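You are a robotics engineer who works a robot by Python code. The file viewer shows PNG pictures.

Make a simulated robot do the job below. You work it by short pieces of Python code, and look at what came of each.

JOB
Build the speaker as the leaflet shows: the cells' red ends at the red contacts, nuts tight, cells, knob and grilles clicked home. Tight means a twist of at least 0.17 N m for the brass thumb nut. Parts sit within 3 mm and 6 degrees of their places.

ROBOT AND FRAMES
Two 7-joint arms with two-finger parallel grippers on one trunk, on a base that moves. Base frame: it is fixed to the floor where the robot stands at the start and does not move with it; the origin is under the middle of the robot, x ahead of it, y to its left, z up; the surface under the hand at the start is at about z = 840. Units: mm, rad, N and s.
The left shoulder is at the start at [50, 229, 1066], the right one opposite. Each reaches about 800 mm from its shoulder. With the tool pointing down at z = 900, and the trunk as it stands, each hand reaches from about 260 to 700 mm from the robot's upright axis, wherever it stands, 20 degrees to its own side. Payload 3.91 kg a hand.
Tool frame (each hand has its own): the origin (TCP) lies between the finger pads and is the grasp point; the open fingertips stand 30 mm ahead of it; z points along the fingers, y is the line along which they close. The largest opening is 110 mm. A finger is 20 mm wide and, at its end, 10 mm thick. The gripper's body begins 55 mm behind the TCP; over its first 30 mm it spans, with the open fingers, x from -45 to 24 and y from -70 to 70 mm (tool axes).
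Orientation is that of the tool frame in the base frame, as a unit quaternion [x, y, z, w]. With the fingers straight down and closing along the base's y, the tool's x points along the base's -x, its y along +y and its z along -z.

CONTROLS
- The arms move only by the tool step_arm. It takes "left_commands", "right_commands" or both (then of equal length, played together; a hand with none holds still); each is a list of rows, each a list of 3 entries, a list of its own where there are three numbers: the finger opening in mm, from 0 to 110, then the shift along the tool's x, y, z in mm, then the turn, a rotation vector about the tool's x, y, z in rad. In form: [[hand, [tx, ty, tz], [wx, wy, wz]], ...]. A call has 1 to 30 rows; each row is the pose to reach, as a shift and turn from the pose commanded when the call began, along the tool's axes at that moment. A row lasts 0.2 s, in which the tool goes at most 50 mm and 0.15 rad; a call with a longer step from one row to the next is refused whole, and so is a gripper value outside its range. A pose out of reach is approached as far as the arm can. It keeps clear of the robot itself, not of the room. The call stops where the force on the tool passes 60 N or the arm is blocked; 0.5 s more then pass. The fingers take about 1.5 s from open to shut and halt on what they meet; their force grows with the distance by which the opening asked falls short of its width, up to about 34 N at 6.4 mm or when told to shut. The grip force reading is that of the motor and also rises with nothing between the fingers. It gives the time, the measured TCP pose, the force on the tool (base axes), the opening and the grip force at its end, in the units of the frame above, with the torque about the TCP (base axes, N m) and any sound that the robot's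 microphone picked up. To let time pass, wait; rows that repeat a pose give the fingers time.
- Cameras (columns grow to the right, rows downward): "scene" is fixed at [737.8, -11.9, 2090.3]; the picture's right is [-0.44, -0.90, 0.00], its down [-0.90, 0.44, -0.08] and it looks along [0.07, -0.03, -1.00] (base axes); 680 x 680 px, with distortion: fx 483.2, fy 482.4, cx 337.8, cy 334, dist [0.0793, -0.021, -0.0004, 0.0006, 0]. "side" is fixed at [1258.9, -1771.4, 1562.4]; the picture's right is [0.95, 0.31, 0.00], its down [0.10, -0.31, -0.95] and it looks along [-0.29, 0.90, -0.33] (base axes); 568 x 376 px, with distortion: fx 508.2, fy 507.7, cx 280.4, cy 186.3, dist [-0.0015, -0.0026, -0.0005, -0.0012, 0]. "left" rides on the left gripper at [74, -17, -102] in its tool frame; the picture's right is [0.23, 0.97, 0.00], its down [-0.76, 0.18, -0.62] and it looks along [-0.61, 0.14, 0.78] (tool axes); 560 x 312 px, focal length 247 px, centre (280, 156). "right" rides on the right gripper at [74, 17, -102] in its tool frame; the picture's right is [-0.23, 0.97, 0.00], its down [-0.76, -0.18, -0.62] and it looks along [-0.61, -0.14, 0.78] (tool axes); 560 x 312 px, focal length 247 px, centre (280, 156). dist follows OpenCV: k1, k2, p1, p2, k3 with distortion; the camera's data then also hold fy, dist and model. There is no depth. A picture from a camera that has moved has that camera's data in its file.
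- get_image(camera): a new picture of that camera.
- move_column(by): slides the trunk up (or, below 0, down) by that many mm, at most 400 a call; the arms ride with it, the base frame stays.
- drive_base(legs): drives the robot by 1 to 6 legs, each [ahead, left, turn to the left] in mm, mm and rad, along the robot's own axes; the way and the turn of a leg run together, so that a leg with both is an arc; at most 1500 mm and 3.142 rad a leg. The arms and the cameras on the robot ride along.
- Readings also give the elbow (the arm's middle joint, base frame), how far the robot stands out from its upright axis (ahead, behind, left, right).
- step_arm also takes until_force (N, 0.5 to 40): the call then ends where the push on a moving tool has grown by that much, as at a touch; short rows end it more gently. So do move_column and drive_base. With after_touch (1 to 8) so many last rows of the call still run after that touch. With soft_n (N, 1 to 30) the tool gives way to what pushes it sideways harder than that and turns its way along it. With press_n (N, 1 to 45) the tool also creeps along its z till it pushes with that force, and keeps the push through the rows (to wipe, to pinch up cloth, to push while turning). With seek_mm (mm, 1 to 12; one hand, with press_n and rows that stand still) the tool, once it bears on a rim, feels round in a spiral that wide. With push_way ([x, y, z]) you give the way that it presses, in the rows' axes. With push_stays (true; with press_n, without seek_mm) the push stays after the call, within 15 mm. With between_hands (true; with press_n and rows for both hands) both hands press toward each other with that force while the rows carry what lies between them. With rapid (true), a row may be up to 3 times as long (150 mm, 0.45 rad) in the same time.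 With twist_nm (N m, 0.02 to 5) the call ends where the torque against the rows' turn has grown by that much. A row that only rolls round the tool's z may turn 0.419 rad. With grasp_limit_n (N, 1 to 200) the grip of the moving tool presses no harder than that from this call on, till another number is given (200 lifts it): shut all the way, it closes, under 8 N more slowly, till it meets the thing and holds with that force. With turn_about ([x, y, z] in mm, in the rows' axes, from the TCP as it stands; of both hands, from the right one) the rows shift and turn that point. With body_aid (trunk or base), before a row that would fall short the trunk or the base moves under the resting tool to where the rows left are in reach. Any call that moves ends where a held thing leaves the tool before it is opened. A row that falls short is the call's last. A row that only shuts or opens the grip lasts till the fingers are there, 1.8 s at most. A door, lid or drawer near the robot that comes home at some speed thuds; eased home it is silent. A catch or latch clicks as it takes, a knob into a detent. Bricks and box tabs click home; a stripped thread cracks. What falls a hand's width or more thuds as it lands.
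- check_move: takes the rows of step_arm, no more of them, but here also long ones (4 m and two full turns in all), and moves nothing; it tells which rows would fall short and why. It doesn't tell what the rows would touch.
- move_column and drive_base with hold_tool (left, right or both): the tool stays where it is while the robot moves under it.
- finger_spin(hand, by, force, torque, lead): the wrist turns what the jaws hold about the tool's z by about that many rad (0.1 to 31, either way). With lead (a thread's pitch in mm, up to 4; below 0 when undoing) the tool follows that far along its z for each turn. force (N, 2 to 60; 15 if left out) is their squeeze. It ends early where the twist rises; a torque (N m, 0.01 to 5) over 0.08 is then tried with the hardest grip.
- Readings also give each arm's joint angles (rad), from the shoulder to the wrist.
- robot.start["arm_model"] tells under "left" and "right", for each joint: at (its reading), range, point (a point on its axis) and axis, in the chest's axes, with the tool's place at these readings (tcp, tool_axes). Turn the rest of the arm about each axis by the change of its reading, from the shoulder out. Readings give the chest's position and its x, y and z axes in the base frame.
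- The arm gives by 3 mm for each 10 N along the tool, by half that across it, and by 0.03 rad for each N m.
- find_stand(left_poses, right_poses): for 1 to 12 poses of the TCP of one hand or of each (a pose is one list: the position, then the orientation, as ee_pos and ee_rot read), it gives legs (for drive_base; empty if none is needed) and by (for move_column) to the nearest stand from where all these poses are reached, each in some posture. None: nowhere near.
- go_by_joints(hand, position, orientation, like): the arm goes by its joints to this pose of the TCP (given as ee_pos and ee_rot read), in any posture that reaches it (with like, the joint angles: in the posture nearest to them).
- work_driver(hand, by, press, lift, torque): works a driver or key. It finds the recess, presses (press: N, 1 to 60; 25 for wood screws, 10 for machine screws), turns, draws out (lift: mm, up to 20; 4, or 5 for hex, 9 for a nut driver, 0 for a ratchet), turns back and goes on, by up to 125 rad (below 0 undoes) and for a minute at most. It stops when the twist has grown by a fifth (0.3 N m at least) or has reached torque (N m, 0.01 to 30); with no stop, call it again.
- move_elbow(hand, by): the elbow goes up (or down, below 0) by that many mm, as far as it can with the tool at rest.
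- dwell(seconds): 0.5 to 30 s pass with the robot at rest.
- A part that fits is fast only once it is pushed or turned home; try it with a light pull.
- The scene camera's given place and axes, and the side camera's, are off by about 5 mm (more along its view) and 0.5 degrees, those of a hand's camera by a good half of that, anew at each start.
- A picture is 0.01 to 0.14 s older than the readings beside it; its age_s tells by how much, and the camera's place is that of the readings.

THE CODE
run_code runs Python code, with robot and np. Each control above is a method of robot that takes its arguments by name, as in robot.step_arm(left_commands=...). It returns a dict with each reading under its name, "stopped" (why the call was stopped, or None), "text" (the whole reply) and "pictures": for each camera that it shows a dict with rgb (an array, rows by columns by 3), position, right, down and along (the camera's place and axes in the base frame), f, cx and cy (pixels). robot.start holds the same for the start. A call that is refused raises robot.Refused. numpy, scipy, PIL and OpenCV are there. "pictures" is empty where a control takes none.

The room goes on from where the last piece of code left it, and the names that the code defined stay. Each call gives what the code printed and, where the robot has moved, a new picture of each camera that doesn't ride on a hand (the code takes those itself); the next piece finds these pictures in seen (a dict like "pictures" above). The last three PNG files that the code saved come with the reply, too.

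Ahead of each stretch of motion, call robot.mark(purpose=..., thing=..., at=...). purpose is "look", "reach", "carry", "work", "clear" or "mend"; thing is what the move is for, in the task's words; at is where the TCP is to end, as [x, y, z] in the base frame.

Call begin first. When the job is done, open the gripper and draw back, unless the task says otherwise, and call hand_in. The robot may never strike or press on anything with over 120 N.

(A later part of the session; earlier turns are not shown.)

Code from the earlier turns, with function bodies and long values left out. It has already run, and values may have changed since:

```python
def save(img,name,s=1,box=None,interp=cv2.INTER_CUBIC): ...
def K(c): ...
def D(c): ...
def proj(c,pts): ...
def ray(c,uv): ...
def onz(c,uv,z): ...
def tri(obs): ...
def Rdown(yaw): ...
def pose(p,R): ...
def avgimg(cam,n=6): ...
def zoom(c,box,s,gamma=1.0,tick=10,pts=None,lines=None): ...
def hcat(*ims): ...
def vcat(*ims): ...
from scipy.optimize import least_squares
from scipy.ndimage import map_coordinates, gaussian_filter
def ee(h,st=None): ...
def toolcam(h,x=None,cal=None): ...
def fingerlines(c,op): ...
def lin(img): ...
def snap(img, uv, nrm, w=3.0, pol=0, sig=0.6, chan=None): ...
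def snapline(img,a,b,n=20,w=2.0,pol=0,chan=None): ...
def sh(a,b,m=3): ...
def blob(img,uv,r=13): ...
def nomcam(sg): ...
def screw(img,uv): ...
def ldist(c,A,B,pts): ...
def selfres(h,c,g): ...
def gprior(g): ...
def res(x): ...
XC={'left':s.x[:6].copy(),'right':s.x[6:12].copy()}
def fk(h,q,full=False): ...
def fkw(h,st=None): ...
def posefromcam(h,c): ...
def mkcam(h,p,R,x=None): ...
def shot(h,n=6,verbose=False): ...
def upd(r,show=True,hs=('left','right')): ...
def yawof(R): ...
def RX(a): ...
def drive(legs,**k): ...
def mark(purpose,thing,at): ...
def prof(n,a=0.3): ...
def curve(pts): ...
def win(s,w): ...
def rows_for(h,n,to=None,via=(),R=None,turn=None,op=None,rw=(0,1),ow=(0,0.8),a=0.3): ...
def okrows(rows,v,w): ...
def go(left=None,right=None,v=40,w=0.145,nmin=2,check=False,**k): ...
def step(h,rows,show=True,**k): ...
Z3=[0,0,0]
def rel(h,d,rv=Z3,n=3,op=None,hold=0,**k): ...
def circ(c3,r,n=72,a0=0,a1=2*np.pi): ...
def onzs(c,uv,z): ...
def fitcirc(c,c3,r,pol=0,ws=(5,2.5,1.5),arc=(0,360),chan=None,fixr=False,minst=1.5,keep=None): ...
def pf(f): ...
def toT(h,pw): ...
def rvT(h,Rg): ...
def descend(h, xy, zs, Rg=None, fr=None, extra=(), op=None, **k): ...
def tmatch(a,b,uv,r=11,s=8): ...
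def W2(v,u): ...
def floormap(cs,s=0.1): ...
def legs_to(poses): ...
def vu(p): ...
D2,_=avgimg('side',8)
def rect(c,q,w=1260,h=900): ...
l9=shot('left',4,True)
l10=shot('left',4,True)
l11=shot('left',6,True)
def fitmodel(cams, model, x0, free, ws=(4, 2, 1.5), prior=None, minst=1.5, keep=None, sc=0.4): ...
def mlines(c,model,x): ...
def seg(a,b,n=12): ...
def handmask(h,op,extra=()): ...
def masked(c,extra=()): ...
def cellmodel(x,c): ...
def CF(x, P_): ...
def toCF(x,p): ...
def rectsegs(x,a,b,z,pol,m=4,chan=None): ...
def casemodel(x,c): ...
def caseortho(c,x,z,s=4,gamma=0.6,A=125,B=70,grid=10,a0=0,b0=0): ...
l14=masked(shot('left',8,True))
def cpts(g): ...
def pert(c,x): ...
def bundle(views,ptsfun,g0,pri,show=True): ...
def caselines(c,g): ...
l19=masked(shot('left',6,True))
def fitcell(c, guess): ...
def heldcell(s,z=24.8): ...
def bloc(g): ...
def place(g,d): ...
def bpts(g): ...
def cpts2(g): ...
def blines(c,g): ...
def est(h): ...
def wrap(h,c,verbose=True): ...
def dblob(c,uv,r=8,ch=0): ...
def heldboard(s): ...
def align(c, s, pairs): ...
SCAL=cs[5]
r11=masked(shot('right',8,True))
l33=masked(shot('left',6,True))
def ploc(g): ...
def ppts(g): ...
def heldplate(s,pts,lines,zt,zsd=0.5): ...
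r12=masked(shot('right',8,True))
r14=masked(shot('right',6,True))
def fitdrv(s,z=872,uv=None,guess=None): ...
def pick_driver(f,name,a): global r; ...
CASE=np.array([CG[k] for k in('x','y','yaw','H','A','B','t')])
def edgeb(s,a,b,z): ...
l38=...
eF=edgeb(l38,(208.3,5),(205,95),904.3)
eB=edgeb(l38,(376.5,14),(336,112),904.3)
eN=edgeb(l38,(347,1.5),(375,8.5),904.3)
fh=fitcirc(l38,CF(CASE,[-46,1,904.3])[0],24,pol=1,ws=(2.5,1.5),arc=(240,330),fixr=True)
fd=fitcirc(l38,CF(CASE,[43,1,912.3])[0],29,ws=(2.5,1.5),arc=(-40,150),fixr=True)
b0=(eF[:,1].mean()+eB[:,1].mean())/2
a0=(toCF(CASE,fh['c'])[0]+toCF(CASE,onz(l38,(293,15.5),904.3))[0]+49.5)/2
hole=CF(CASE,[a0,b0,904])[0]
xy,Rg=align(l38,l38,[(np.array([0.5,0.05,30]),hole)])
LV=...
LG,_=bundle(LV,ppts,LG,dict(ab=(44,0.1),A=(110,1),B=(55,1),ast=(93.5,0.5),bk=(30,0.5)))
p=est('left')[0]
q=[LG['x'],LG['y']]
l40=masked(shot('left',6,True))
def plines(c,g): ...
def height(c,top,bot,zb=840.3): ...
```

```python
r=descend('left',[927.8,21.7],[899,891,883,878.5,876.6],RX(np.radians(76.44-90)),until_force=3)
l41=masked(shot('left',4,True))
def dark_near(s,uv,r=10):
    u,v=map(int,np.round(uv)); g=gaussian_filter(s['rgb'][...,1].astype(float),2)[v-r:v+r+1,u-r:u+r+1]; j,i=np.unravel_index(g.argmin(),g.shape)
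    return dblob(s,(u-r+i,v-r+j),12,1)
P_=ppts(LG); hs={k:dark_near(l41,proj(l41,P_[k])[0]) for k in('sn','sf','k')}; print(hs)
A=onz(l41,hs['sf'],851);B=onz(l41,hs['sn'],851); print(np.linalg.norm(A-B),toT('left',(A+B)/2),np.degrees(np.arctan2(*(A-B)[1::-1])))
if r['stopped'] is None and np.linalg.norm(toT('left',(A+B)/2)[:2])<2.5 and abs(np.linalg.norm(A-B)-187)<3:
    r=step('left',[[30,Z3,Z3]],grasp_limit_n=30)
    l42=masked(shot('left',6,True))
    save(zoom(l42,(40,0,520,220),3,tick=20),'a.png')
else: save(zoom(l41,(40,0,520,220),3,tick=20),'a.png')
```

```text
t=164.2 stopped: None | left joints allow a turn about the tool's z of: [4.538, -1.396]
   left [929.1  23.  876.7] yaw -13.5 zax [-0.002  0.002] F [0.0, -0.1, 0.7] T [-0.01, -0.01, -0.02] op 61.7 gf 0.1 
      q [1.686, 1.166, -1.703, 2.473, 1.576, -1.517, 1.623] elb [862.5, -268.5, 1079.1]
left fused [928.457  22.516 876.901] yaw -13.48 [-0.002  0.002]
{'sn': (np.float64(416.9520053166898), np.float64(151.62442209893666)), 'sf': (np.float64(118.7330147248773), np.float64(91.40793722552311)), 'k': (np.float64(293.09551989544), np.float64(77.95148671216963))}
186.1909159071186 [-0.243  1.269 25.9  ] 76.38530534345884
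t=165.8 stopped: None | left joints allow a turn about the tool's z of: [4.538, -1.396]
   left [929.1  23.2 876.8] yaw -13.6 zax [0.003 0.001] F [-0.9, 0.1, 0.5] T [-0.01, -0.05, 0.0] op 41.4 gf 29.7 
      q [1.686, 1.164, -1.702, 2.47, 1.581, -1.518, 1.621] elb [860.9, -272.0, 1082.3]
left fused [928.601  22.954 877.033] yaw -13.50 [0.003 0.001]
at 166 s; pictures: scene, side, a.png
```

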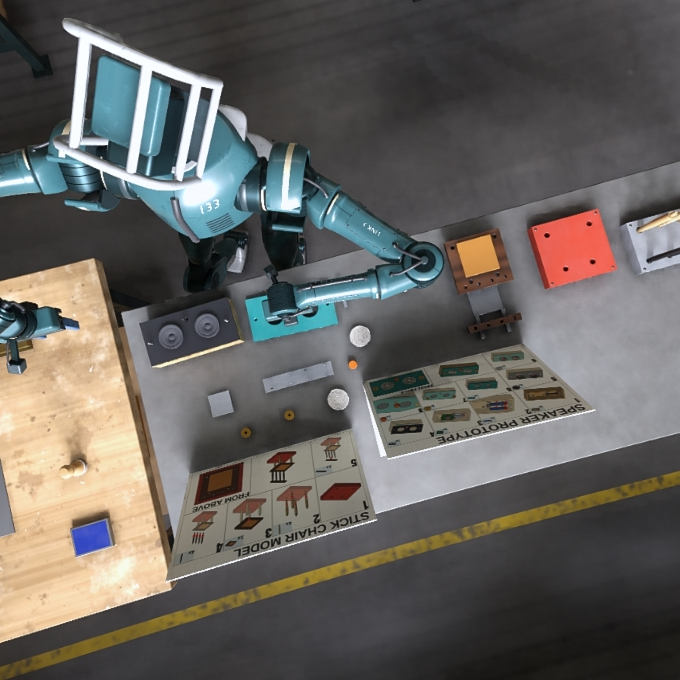

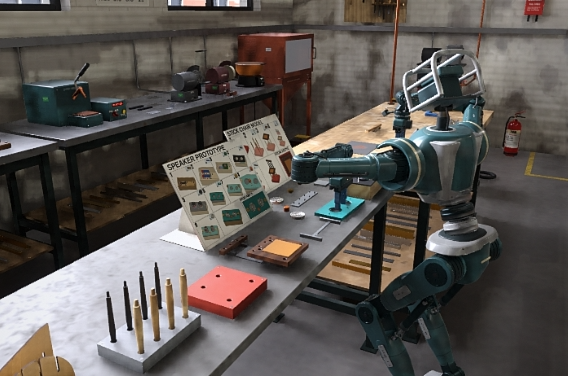

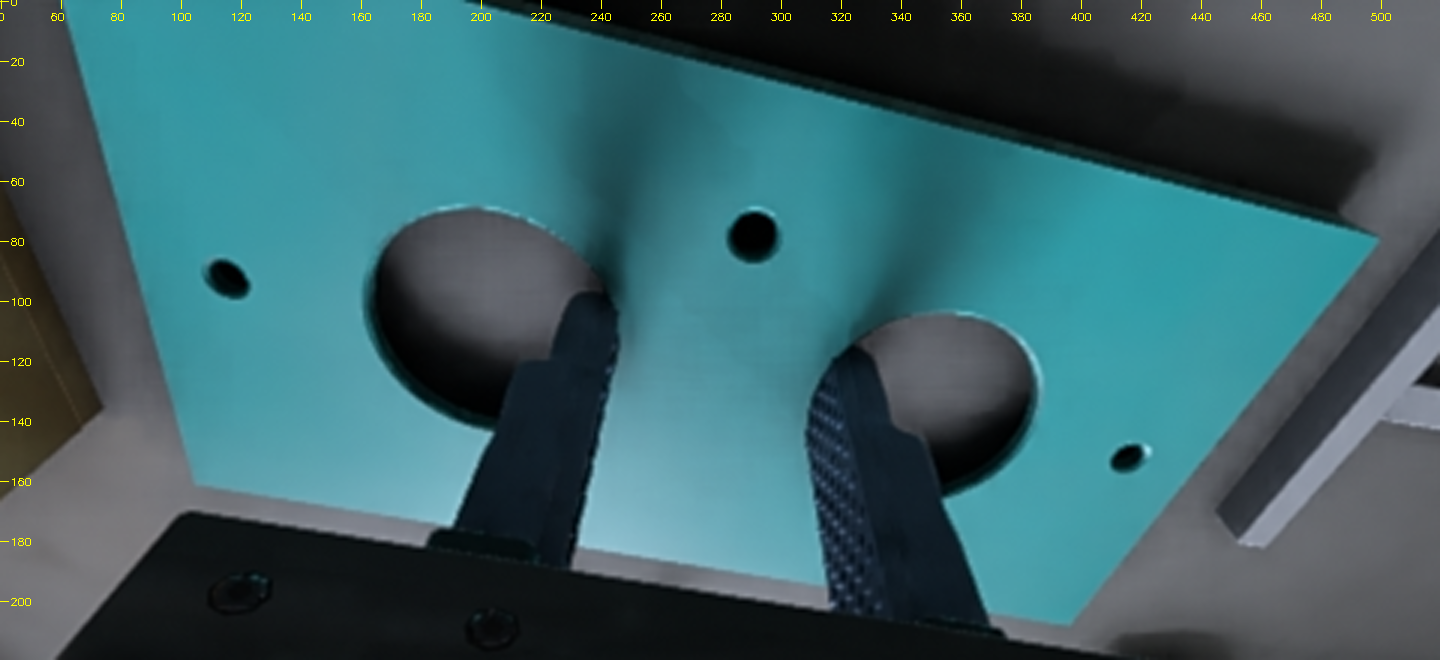

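```python
p=est('left')[0]; q=CF(CASE,[-1,1.2,985])[0]
mark('carry','lid',[q[0],q[1],942])
r=go(left=dict(to=q,via=[[p[0],p[1],955],[p[0],p[1],1020],[q[0],q[1],1015]],R=RX(CASE[2]-np.pi/2),rw=(0.3,0.9)),v=33)
l43=masked(shot('left',8,True))
print({k:dark_near(l42,v,5) for k,v in hs.items()})
print('baffle corners',proj(l43,CF(CASE,[[a,b,904.3] for a in(-110.5,108.5) for b in(-53.3,55.7)])),'drivers',proj(l43,CF(CASE,[[43,1.2,912.3],[-45,1.2,912.3]])))
save(zoom(l43,(40,0,520,220),3,tick=20,gamma=0.7),'a.png')
```

```text
t=169.1 stopped: None | left joints allow a turn about the tool's z of: [4.887, -1.571]
   left [984.9 265.5 983.9] yaw -8.7 zax [-0.005 -0.004] F [-0.4, -0.7, -1.5] T [0.02, 0.0, 0.04] op 41.3 gf 30.0 
      q [1.911, 0.244, -1.593, 1.784, 1.904, -1.567, 1.937] elb [855.2, -1.3, 1167.5]
left fused [984.775 265.432 983.715] yaw -8.67 [-0.005 -0.004]
{'sn': (np.float64(415.29948379218473), np.float64(152.3540741563055)), 'sf': (np.float64(115.44258952661271), np.float64(92.71311626195732)), 'k': (np.float64(290.60447584751927), np.float64(78.63054706823803))}
baffle corners [[375.872 162.924]
 [446.953  48.826]
 [139.644 119.629]
 [116.678 -39.14 ]] drivers [[220.347  79.241]
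 [334.101 103.662]]
at 169 s; pictures: scene, side, a.png
```

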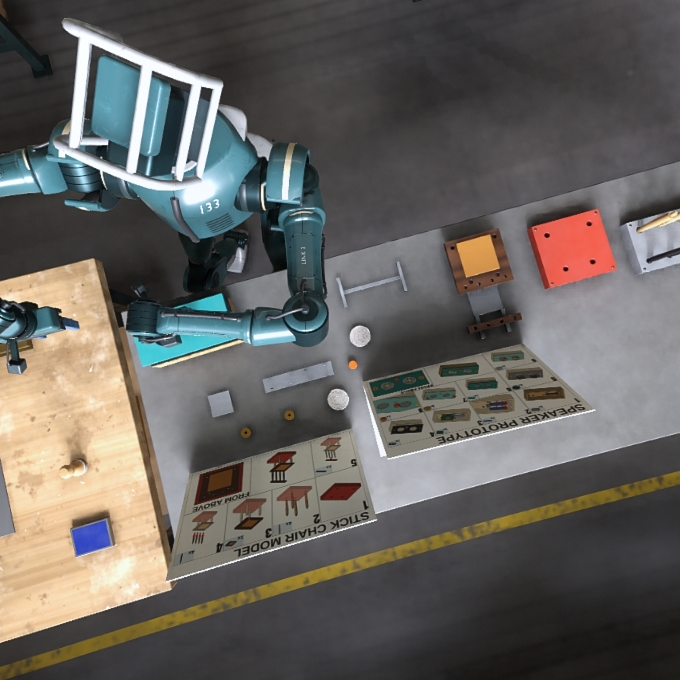

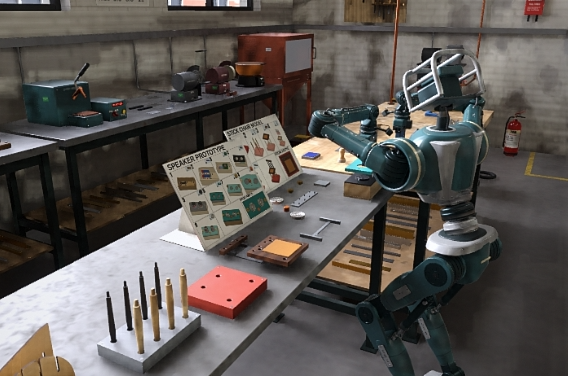

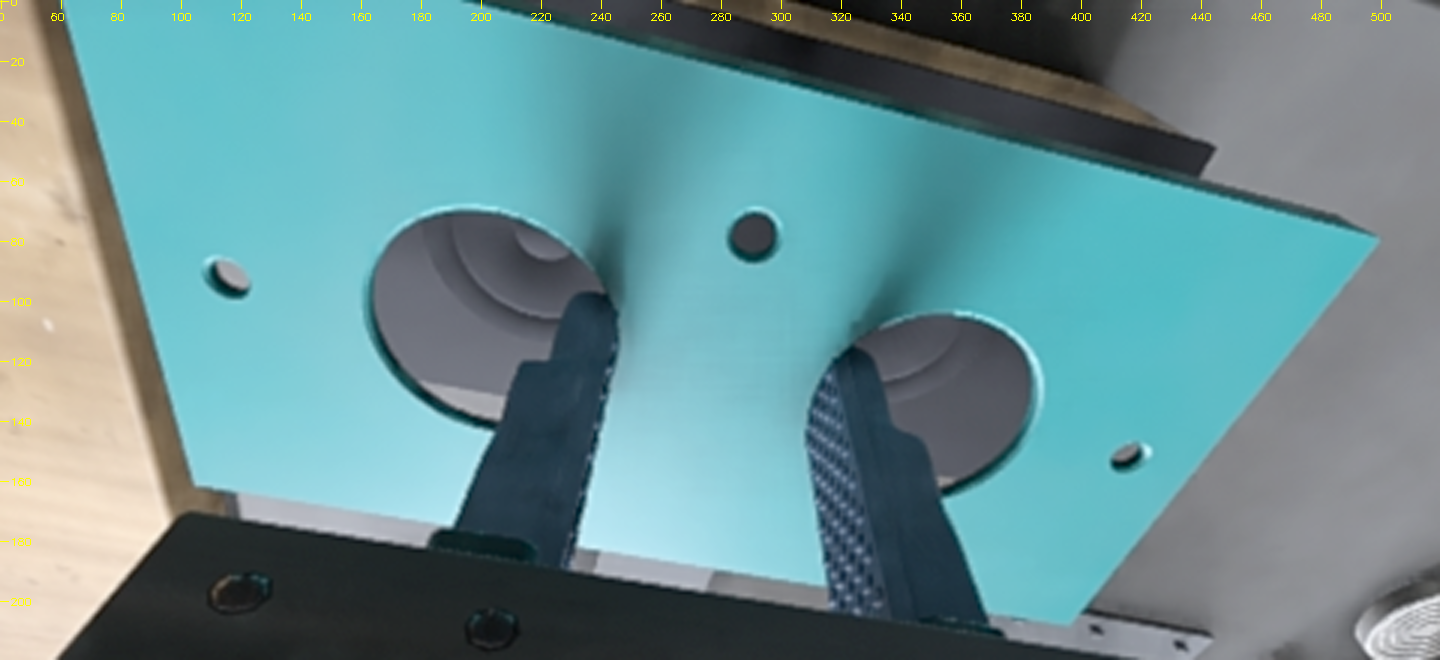

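```python
im=l43['rgb']; TE=(-1,0.5,0.5)
HL=heldplate(l43,{'sn':(416.6,151.6),'sf':(114.7,91.8),'k':(291.3,77.9)},{('nB','nF'):snapline(im,(405,198),(494,85),40,2,chan=TE),('fF','fB'):snapline(im,(63.5,5),(103,156),40,2,chan=TE),('fB','nB'):snapline(im,(122,164.3),(312,194.3),60,2,chan=TE),('nF','fF'):snapline(im,(490,77.5),(205,2.8),60,2,chan=TE)},25.9)
print({k:np.round(v,2).tolist() for k,v in HL.items() if k in('sn','sf','k','cen')})
def seebaffle(s,pts,lines):
    q=CF(CASE,[-1,1.2,0])[0]; g0=dict(x=q[0],y=q[1],z=904.3,yaw=CASE[2],A=109.3,B=54.5,ast=93.45,ab=44,bk=30)
    pri=dict(z=(904.3,0.6),A=(109.3,0.3),B=(54.4,0.25),ast=(93.45,.1),ab=(44,.1),bk=(30,.1),x=(q[0],4),y=(q[1],4),yaw=(CASE[2],0.01))
    g,c=bundle([dict(c=s,sd=(0.01,0.002),pts=pts,lines=lines)],ppts,g0,pri); print('baffle centre',toCF(CASE,[g['x'],g['y'],g['z']])); return g,c[0]
g,c=seebaffle(l43,{'nF':(445,48.8)},{('nF','fF'):snapline(im,(425,43.6),(275,4),50,2.5),('nF','nB'):snapline(im,(444,51),(440.5,57),8,2),('fB','nB'):snapline(im,(183,127),(204,130.7),20,2)})
for a in (43,-45):
    f=fitcirc(l43,CF(CASE,[a,1.2,912.3])[0],21.2,ws=(2.5,1.5),arc=(95,175) if a>0 else (185,255),fixr=True,minst=1); pf(f); print(toCF(CASE,f['c']))
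P_=ppts(g); dv=CF([0,0,CASE[2]],[0,-0.3,0])[0]
xy,Rg=align(c,l43,[(HL[k],P_[k]+dv) for k in('sn','sf','k')])
if np.linalg.norm(xy-l43['p'][:2])<3:
    r=descend('left',xy,[980,973,967,964.5],Rg,until_force=2.5)
    l44=masked(shot('left',8,True))
    save(zoom(l44,(40,0,520,220),3,tick=20,gamma=0.7),'a.png')
    save(hcat(zoom(l44,(275,62,307,94),14,tick=5),zoom(l44,(410,30,480,80),9,tick=5,gamma=0.7)),'b.png')
```

```text
view 0 [ 0. -0. -0.  0. -0. -0.] {}
x 983.79(0.27), y 265.22(0.18), z 957.99(0.42), yaw 81.28(0.05), rx -0.13(0.12), ry 0.43(0.13), A 110.15(0.36), B 55.00(0.21), ast 94.12(0.34), ab 44.00(0.50), bk 30.08(0.26) cost 2.1
{'sn': [-0.92, 94.36, 25.84], 'sf': [-0.77, -93.88, 25.63], 'k': [29.24, 0.26, 25.82], 'cen': [-0.84, 0.24, 25.73]}
 view 0 [-0. -0. -0. -0. -0.  0.] {'nF': [0.8, -0.7]}
x 985.14(0.33), y 266.00(0.59), z 904.44(0.53), yaw 81.29(0.18), A 109.29(0.30), B 54.50(0.18), ast 93.45(0.10), ab 44.00(0.10), bk 30.00(0.10) cost 3.0
baffle centre [  0.094   1.653 904.435]
  c [991.29 308.73 912.3 ] r 21.20 n 90 mad 0.00
[ 43.259   1.315 912.3  ]
  c [978.12 221.1  912.3 ] r 21.20 n 88 mad 0.01
[-45.351   1.457 912.3  ]
align: shift [0.912 0.729] dyaw 0.00 resid [[-0.13, -0.66], [0.08, 0.67], [0.05, -0.01]]
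t=170.3 stopped: None | left joints allow a turn about the tool's z of: [4.887, -1.571]
   left [986.  266.5 965.1] yaw -8.7 zax [-0.001  0.004] F [-0.7, -0.6, -0.5] T [-0.04, -0.01, 0.01] op 41.3 gf 29.3 
      q [1.878, 0.248, -1.614, 1.806, 1.866, -1.531, 1.95] elb [850.5, -1.9, 1159.8]
left fused [985.568 266.037 965.04 ] yaw -8.65 [-0.001  0.003]
at 170 s; pictures: scene, side, a.png, b.png
```

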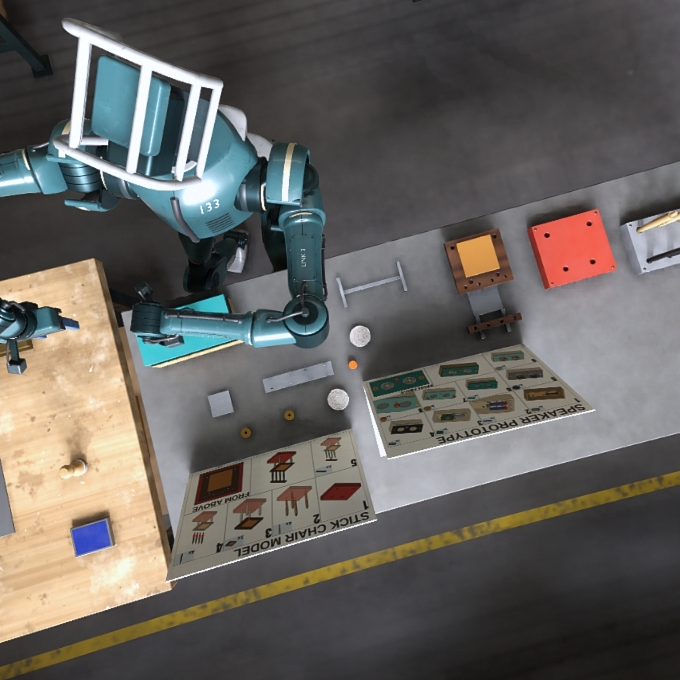

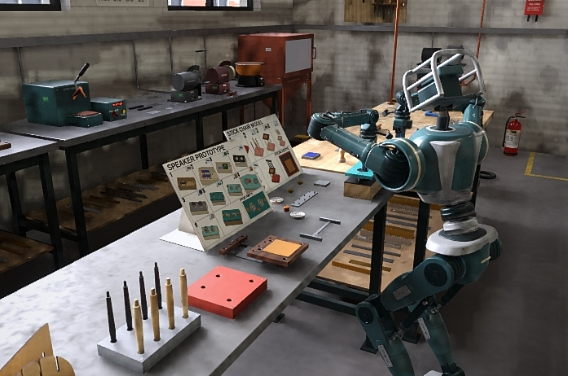

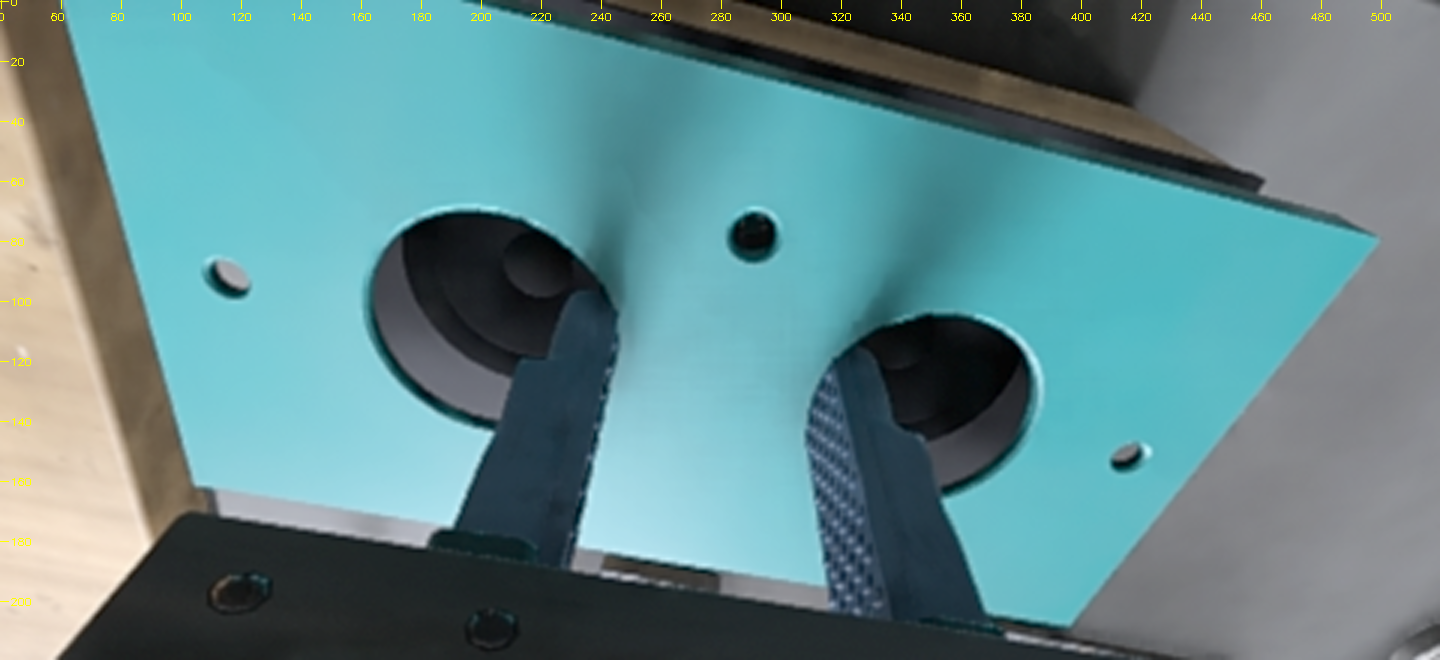

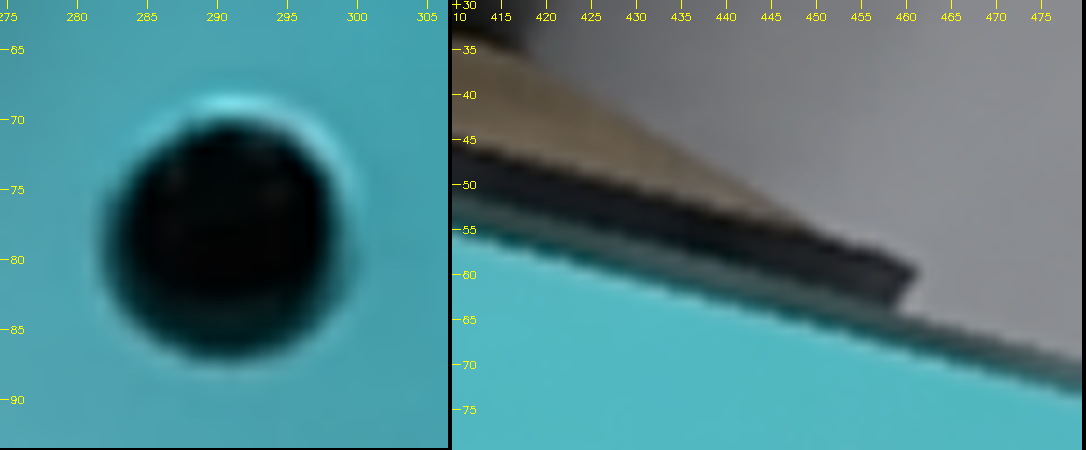

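```python
l44=masked(shot('left',16))
tc=toolcam('left',XC['left']); zt=l44['p'][2]-932.8
kk=HL['k'].copy(); kk[2]=zt
print(proj(tc,kk), 'lid centre',toCF(CASE,l44['p']+l44['R'].apply(HL['cen'])),toCF(CASE,l44['p']+l44['R'].apply(HL['sn'])),toCF(CASE,l44['p']+l44['R'].apply(HL['sf'])))
Ls=[]
for a in (43,-45):
    f=fitcirc(l44,CF(CASE,[a,1.2,912.3])[0],29,pol=1,ws=(2.5,1.5),arc=(85,165) if a>0 else (185,255),fixr=True,minst=1); pf(f); print(toCF(CASE,f['c'])); Ls.append(f['L'])
E=snapline(l44['rgb'],(445,54),(260,4.5),50,2.5); print([toCF(CASE,w) for w in onzs(l44,E,900.3)], toCF(CASE,onz(l44,(461.7,59.5),904.3)),toCF(CASE,onz(l44,(417.7,35.3),840.3)))
e=dict(rgb=np.clip(l44['rgb'].astype(float)*8,0,255).astype(np.uint8))
save(hcat(zoom(e,(275,58,307,94),16,tick=5,gamma=0.7),zoom(e,(275,58,307,94),16,tick=5,gamma=0.7,lines=[(proj(tc,circ(kk+[0,0,1],3)),(255,0,0))])),'a.png')
```

```text
[[290.763  73.55 ]] lid centre [  0.025   1.197 939.307] [-94.094   1.095 938.936] [ 94.144   1.3   939.677]
  c [991.28 307.92 912.3 ] r 29.00 n 90 mad 0.01
[ 42.458   1.432 912.3  ]
  c [978.15 221.06 912.3 ] r 29.00 n 64 mad 0.10
[-45.388   1.495 912.3  ]
[array([-99.495,  55.402, 900.3  ]), array([ 24.042,  55.279, 900.3  ])] [-109.478   55.332  904.3  ] [-108.512   55.333  840.3  ]
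at 170 s; pictures: a.png
```

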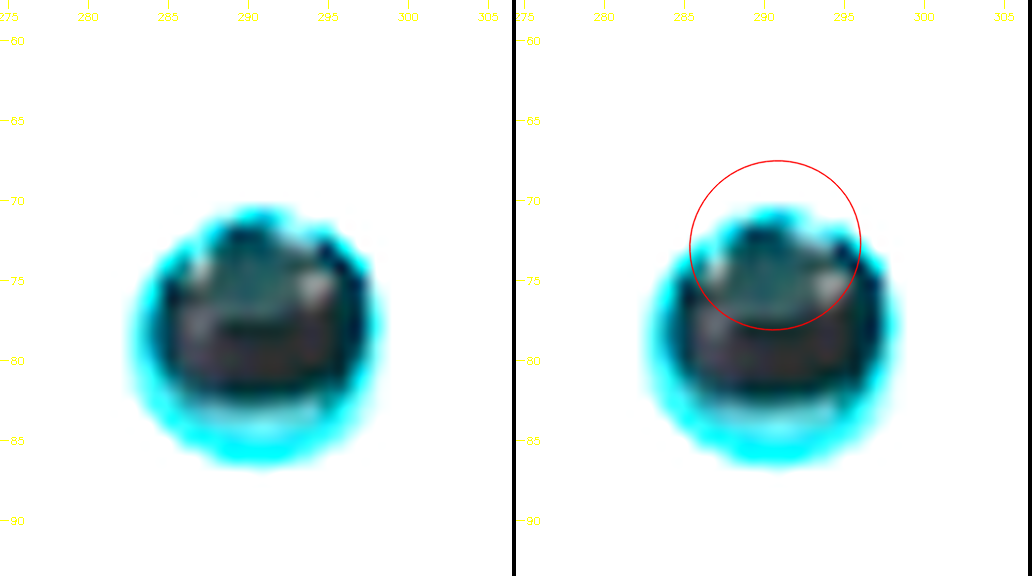

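```python
xy=l44['p'][:2]+CF([0,0,CASE[2]],[-0.25,-0.15,0])[0][:2]
r=descend('left',xy,[964,962,960,958.5,957,955.5,954,952,949,946,944,942.5,941,939.5,938,936.5],fr=[1],until_force=3)
l45=masked(shot('left',6,True))
save(zoom(l45,(40,0,520,220),3,tick=20,gamma=0.7),'a.png')
```

```text
t=172.8 stopped: stopped in row 10 (left hand): the force on the tool changed by as much as was asked; the commanded pose now lies on the row's line, as far along as the tool got | left joints allow a turn about the tool's z of: [4.887, -1.571] ; stopped in row 10 (left hand): the force on the tool changed by as much as was asked; the commanded pose now lies on the row's line, as far along as the tool got
   left [985.1 266.1 952.7] yaw -8.6 zax [-0.001  0.003] F [-0.6, -0.4, -2.2] T [0.02, 0.01, -0.01] op 41.3 gf 30.1 
      q [1.857, 0.248, -1.63, 1.815, 1.841, -1.515, 1.957] elb [848.3, -1.7, 1152.5]
left fused [984.702 266.026 952.648] yaw -8.53 [-0.001  0.003]
at 173 s; pictures: scene, side, a.png
```

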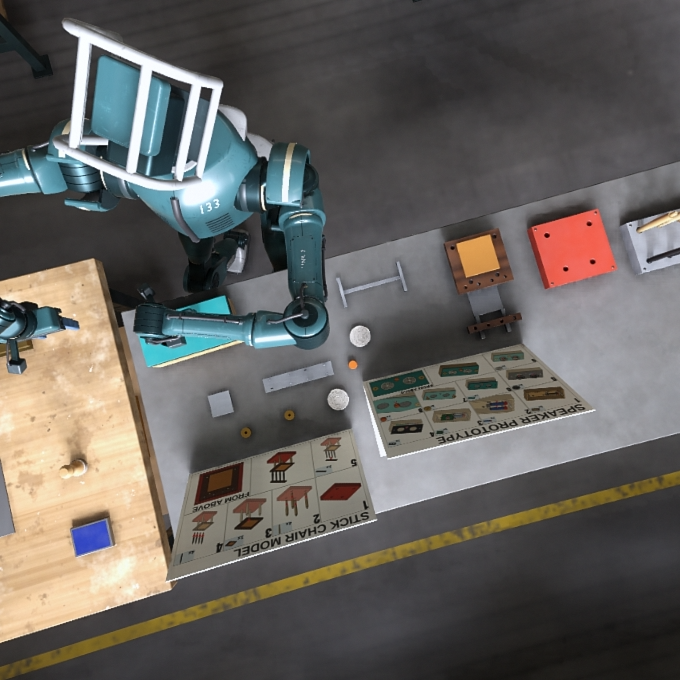

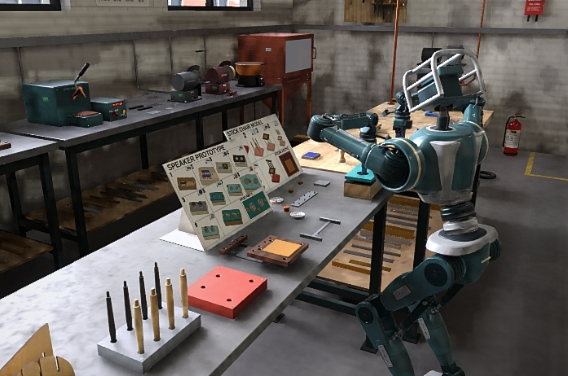

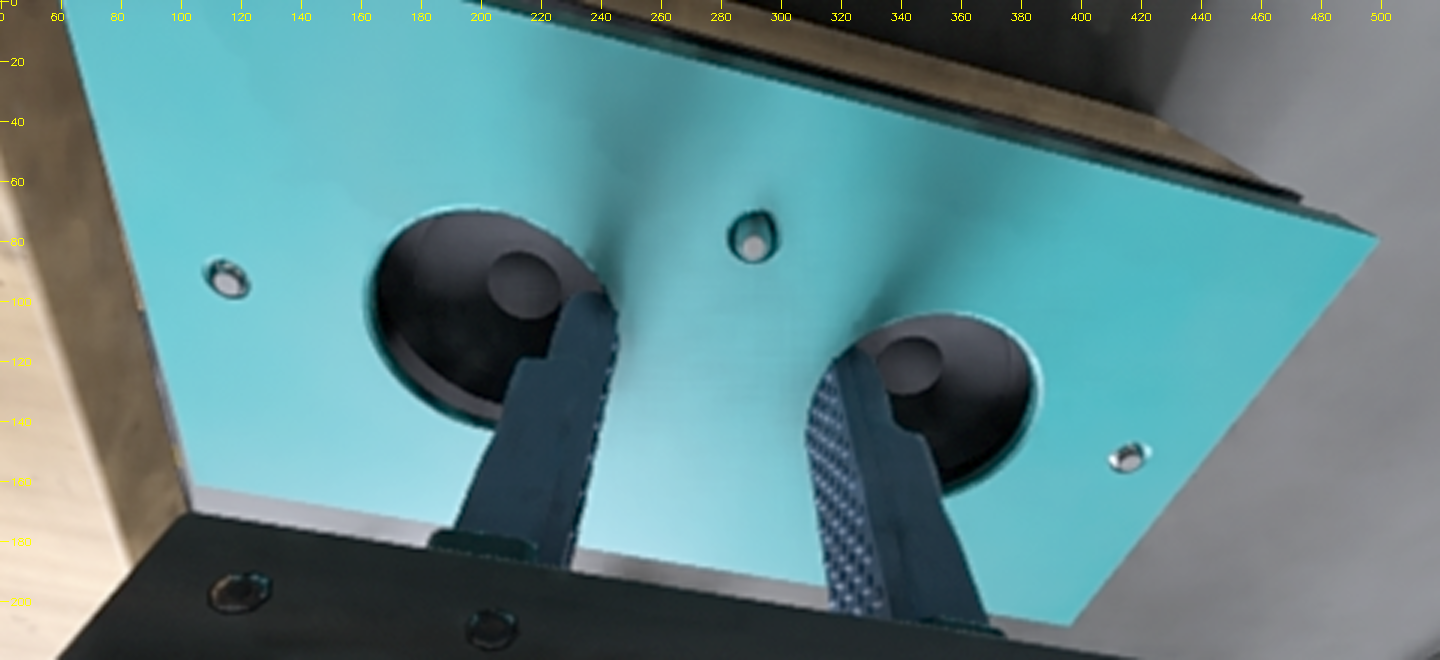

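```python
r=step('left',[[30,(0,0,z),Z3] for z in (1.5,3,4.5,6,7.5,9,10.5,12,13.5,15,16.5,18)],until_force=10)
l46=masked(shot('left',6,True))
print([tmatch(l45,l46,uv,r=8,s=5) for uv in [(105,160),(495,80),(397,205),(200,70)]])
save(zoom(l46,(40,0,520,220),3,tick=20,gamma=0.7),'a.png')
```

```text
t=175.4 stopped: stopped in row 10 (left hand): the force on the tool changed by as much as was asked; the commanded pose now lies on the row's line, as far along as the tool got | left joints allow a turn about the tool's z of: [4.887, -1.047] ; stopped in row 10 (left hand): the force on the tool changed by as much as was asked; the commanded pose now lies on the row's line, as far along as the tool got
   left [984.6 265.7 942.5] yaw -8.6 zax [0.001 0.   ] F [-1.3, 0.0, 0.8] T [-0.04, 0.02, -0.01] op 41.3 gf 30.3 
      q [1.84, 0.248, -1.642, 1.822, 1.822, -1.503, 1.962] elb [847.8, -1.9, 1146.1]
left fused [984.438 265.535 942.929] yaw -8.53 [0. 0.]
[(array([-5.  ,  1.25]), 0.9572646021842957), (array([0., 0.]), 0.9938875436782837), (array([0., 0.]), 0.9977933764457703), (array([0., 0.]), 0.9881358742713928)]
at 175 s; pictures: scene, side, a.png
```

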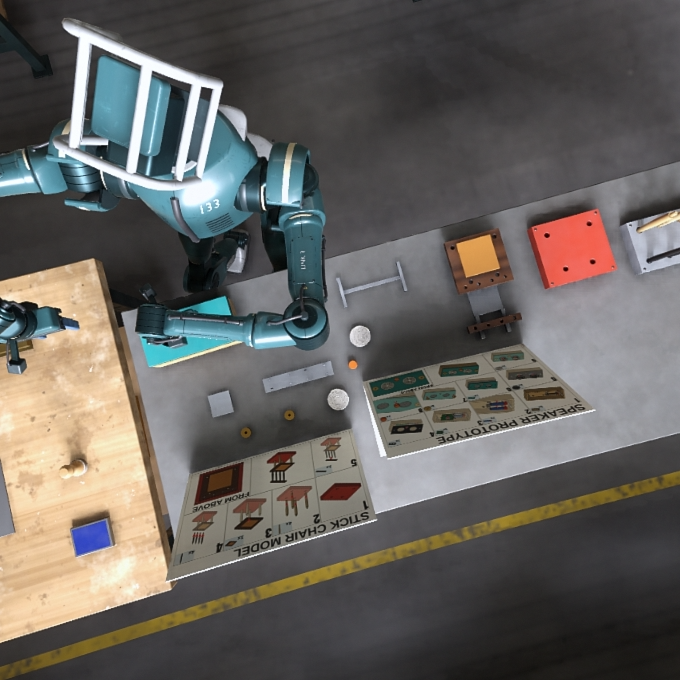

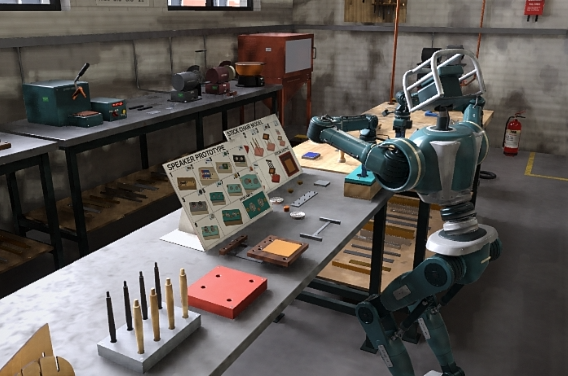

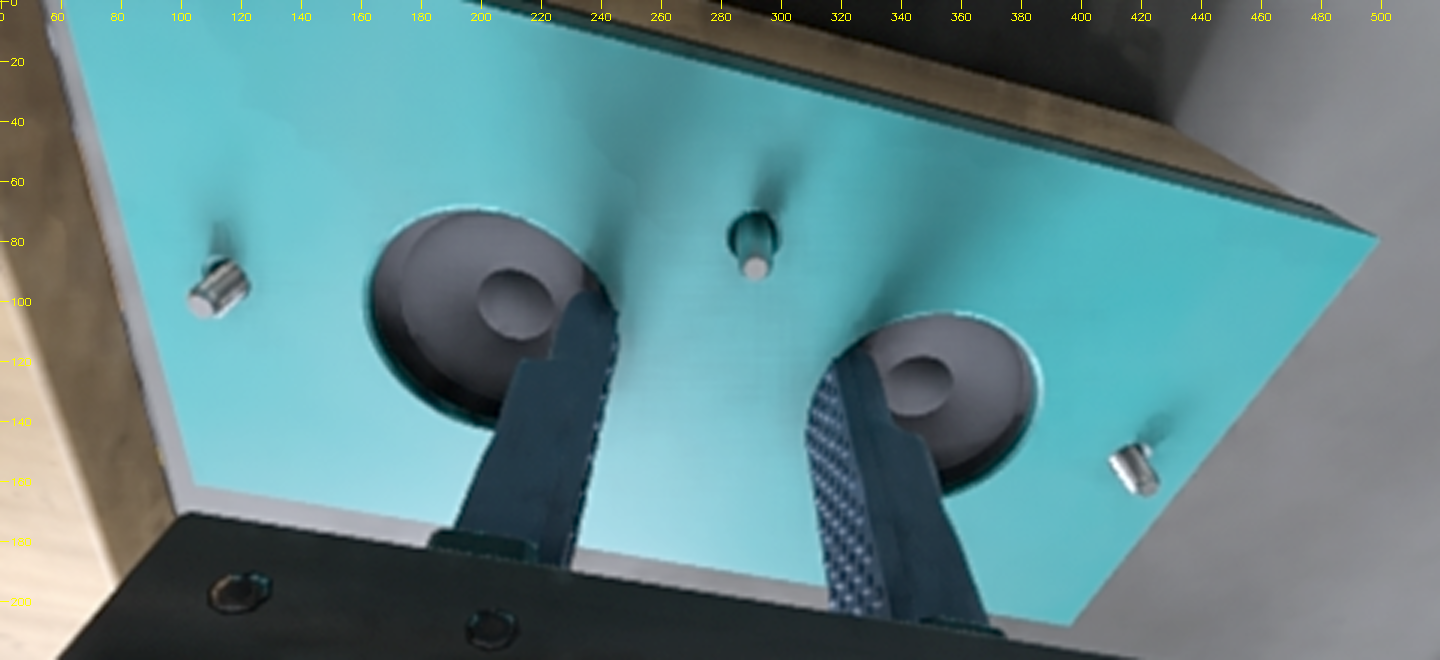

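```python
for uv,z in (((106.7,101.3),929),((422,161.7),929),((291.8,88.7),932.8)): print(onz(l46,uv,z),toCF(CASE,onz(l46,uv,z)))
N2,e=tri([(l19,(389.3,119)),(l9,(289,167))]); print(N2,e)
N1=onz(SCAL,(246,432.7),852); print(N1,onz(SCAL,(289.3,415.2),852),onz(l9,(229.7,178),852),onz(l9,(289,167),852))
mark('clear','lid',[984.5,265.5,990])
r=step('left',[[30,(0,0,-0.4),Z3],[52,(0,0,-0.4),Z3]])
l47=masked(shot('left',3))
p=est('left')[0]; q=(N1+onz(l9,(229.7,178),852))/2
mark('reach','thumb nut',[q[0],q[1],875])
r=go(left=dict(to=[q[0],q[1],905],via=[[p[0],p[1],975],[p[0]-3,p[1],1005],[q[0]+10,q[1],985],[q[0],q[1],940]],R=RX(np.radians(-45)),op=44,ow=(0.3,1),rw=(0.15,0.85)),right=dict(to=[1105,535,1010],R=RX(np.radians(130)),op=44),v=38)
l48=masked(shot('left',8,True))
save(hcat(zoom(l48,(240,60,320,140),8,gamma=0.7),zoom(l19,(360,90,420,145),8,gamma=0.6)),'a.png')
save(zoom(l47,(40,0,520,220),3,tick=20,gamma=0.7),'b.png')
```

```text
[997.939 356.484 929.   ] [ 91.471   0.718 929.   ]
[970.985 174.791 929.   ] [-92.209   1.355 929.   ]
[1013.936  261.259  932.8  ] [ -0.272  30.834 932.8  ]
[698.668 137.739 859.688] [array([0.6, 0.8]), array([ 0.1, -0.4])]
[701.489 256.668 852.   ] [692.767 141.452 852.   ] [701.422 255.509 852.   ] [691.384 140.063 852.   ]
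t=176.0 stopped: None | left joints allow a turn about the tool's z of: [4.887, -1.047]
   left [986.7 265.4 943.2] yaw -8.7 zax [0.001 0.   ] F [0.3, -0.7, -0.6] T [-0.03, 0.02, -0.02] op 52.4 gf 0.1 
      q [1.84, 0.246, -1.641, 1.826, 1.822, -1.503, 1.965] elb [847.8, -1.9, 1146.1]
t=179.3 stopped: None | left joints allow a turn about the tool's z of: [3.316, -2.618] ; right joints allow a turn about the tool's z of: [1.92, -4.014]
   left [702.  257.3 903.7] yaw -44.9 zax [ 0.003 -0.003] F [0.1, 0.4, 1.4] T [0.03, 0.01, 0.01] op 44.3 gf 0.1 
      q [1.655, 0.302, -1.662, 0.932, 1.676, -1.569, 0.398] elb [832.2, -10.9, 1094.3]
   right [1105.   534.6 1010. ] yaw 129.9 zax [-0.    -0.001] F [0.2, 1.2, 0.5] T [0.01, 0.0, -0.02] op 44.1 gf 0.0 
      q [2.29, 1.086, -2.03, 1.892, -1.21, 1.653, 1.065] elb [1404.1, 572.8, 1169.1]
left fused [701.671 257.097 903.377] yaw -44.82 [ 0.003 -0.002]
at 179 s; pictures: scene, side, a.png, b.png
```

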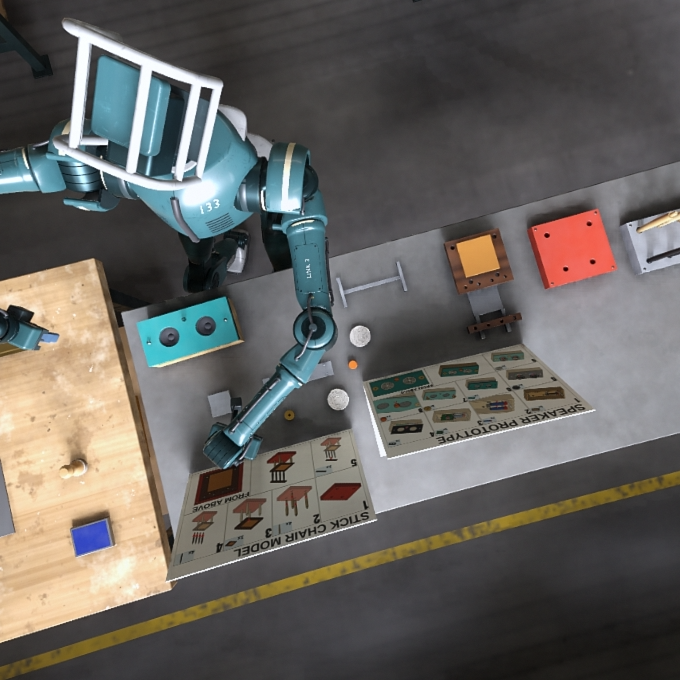

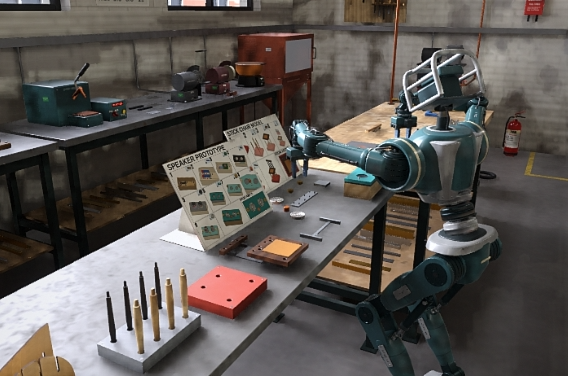

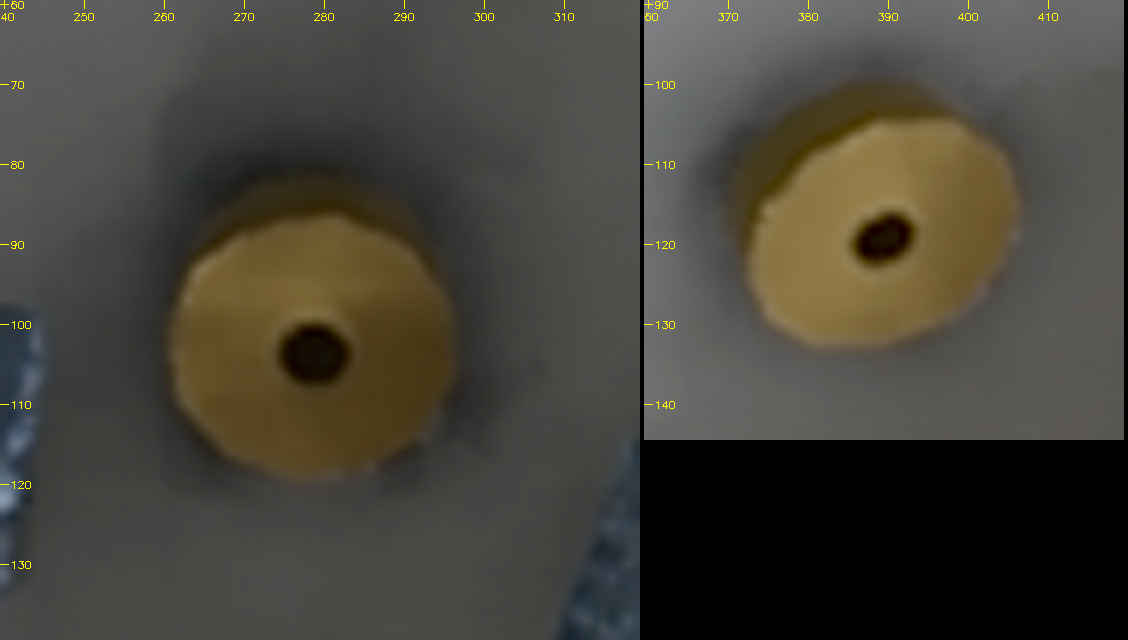

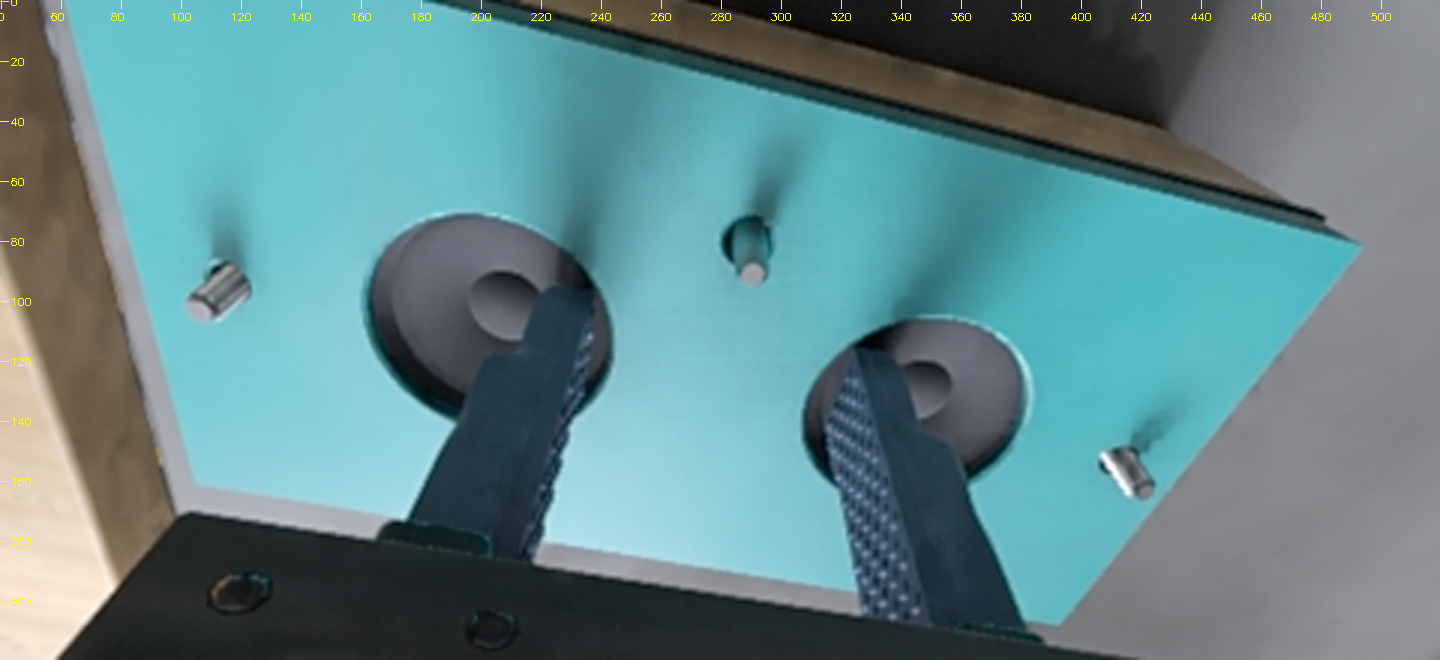

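```python
for z in (848,850,852,854,856): print(z,onz(l48,(278.8,103.7),z),onz(SCAL,(246,432.7),z)[:2],onz(l9,(229.7,178),z)[:2],'|',onz(l19,(389.4,119.2),z)[:2],onz(SCAL,(289.3,415.2),z)[:2],onz(l9,(289,167),z)[:2])
YL=(0.6,0.4,-1)
for z in (850,853):
    f=fitcirc(l48,onz(l48,(278.8,103.7),z),12.5,pol=-1,ws=(2,1.5)); pf(f)
    print([(t,round(proj(l48,circ(f['c']-[0,0,t],f['r']))[:,1].min(),1)) for t in (6,8,10,12)])
save(hcat(zoom(D2,(280,172,310,200),16,gamma=0.6,tick=5),zoom(l14,(505,110,560,150),10,gamma=0.6)),'a.png')
```

```text
848 [700.435 257.88  848.   ] [701.368 257.53 ] [698.16  257.796] | [693.079 143.66 ] [692.617 141.94 ] [688.005 140.998]
850 [701.276 257.346 850.   ] [701.429 257.099] [699.791 256.653] | [694.124 142.561] [692.692 141.696] [689.695 140.53 ]
852 [702.117 256.813 852.   ] [701.489 256.668] [701.422 255.509] | [695.169 141.461] [692.767 141.452] [691.384 140.063]
854 [702.959 256.28  854.   ] [701.55  256.237] [703.053 254.366] | [696.215 140.361] [692.843 141.208] [693.074 139.595]
856 [703.8   255.746 856.   ] [701.611 255.805] [704.684 253.222] | [697.26  139.261] [692.918 140.965] [694.764 139.127]
  c [701.22 257.47 850.  ] r 12.52 n 87 mad 0.16
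[(6, np.float64(83.2)), (8, np.float64(82.1)), (10, np.float64(81.0)), (12, np.float64(79.9))]
  c [702.48 256.67 853.  ] r 12.28 n 87 mad 0.16
[(6, np.float64(83.2)), (8, np.float64(82.0)), (10, np.float64(80.9)), (12, np.float64(79.8))]
at 179 s; pictures: a.png
```

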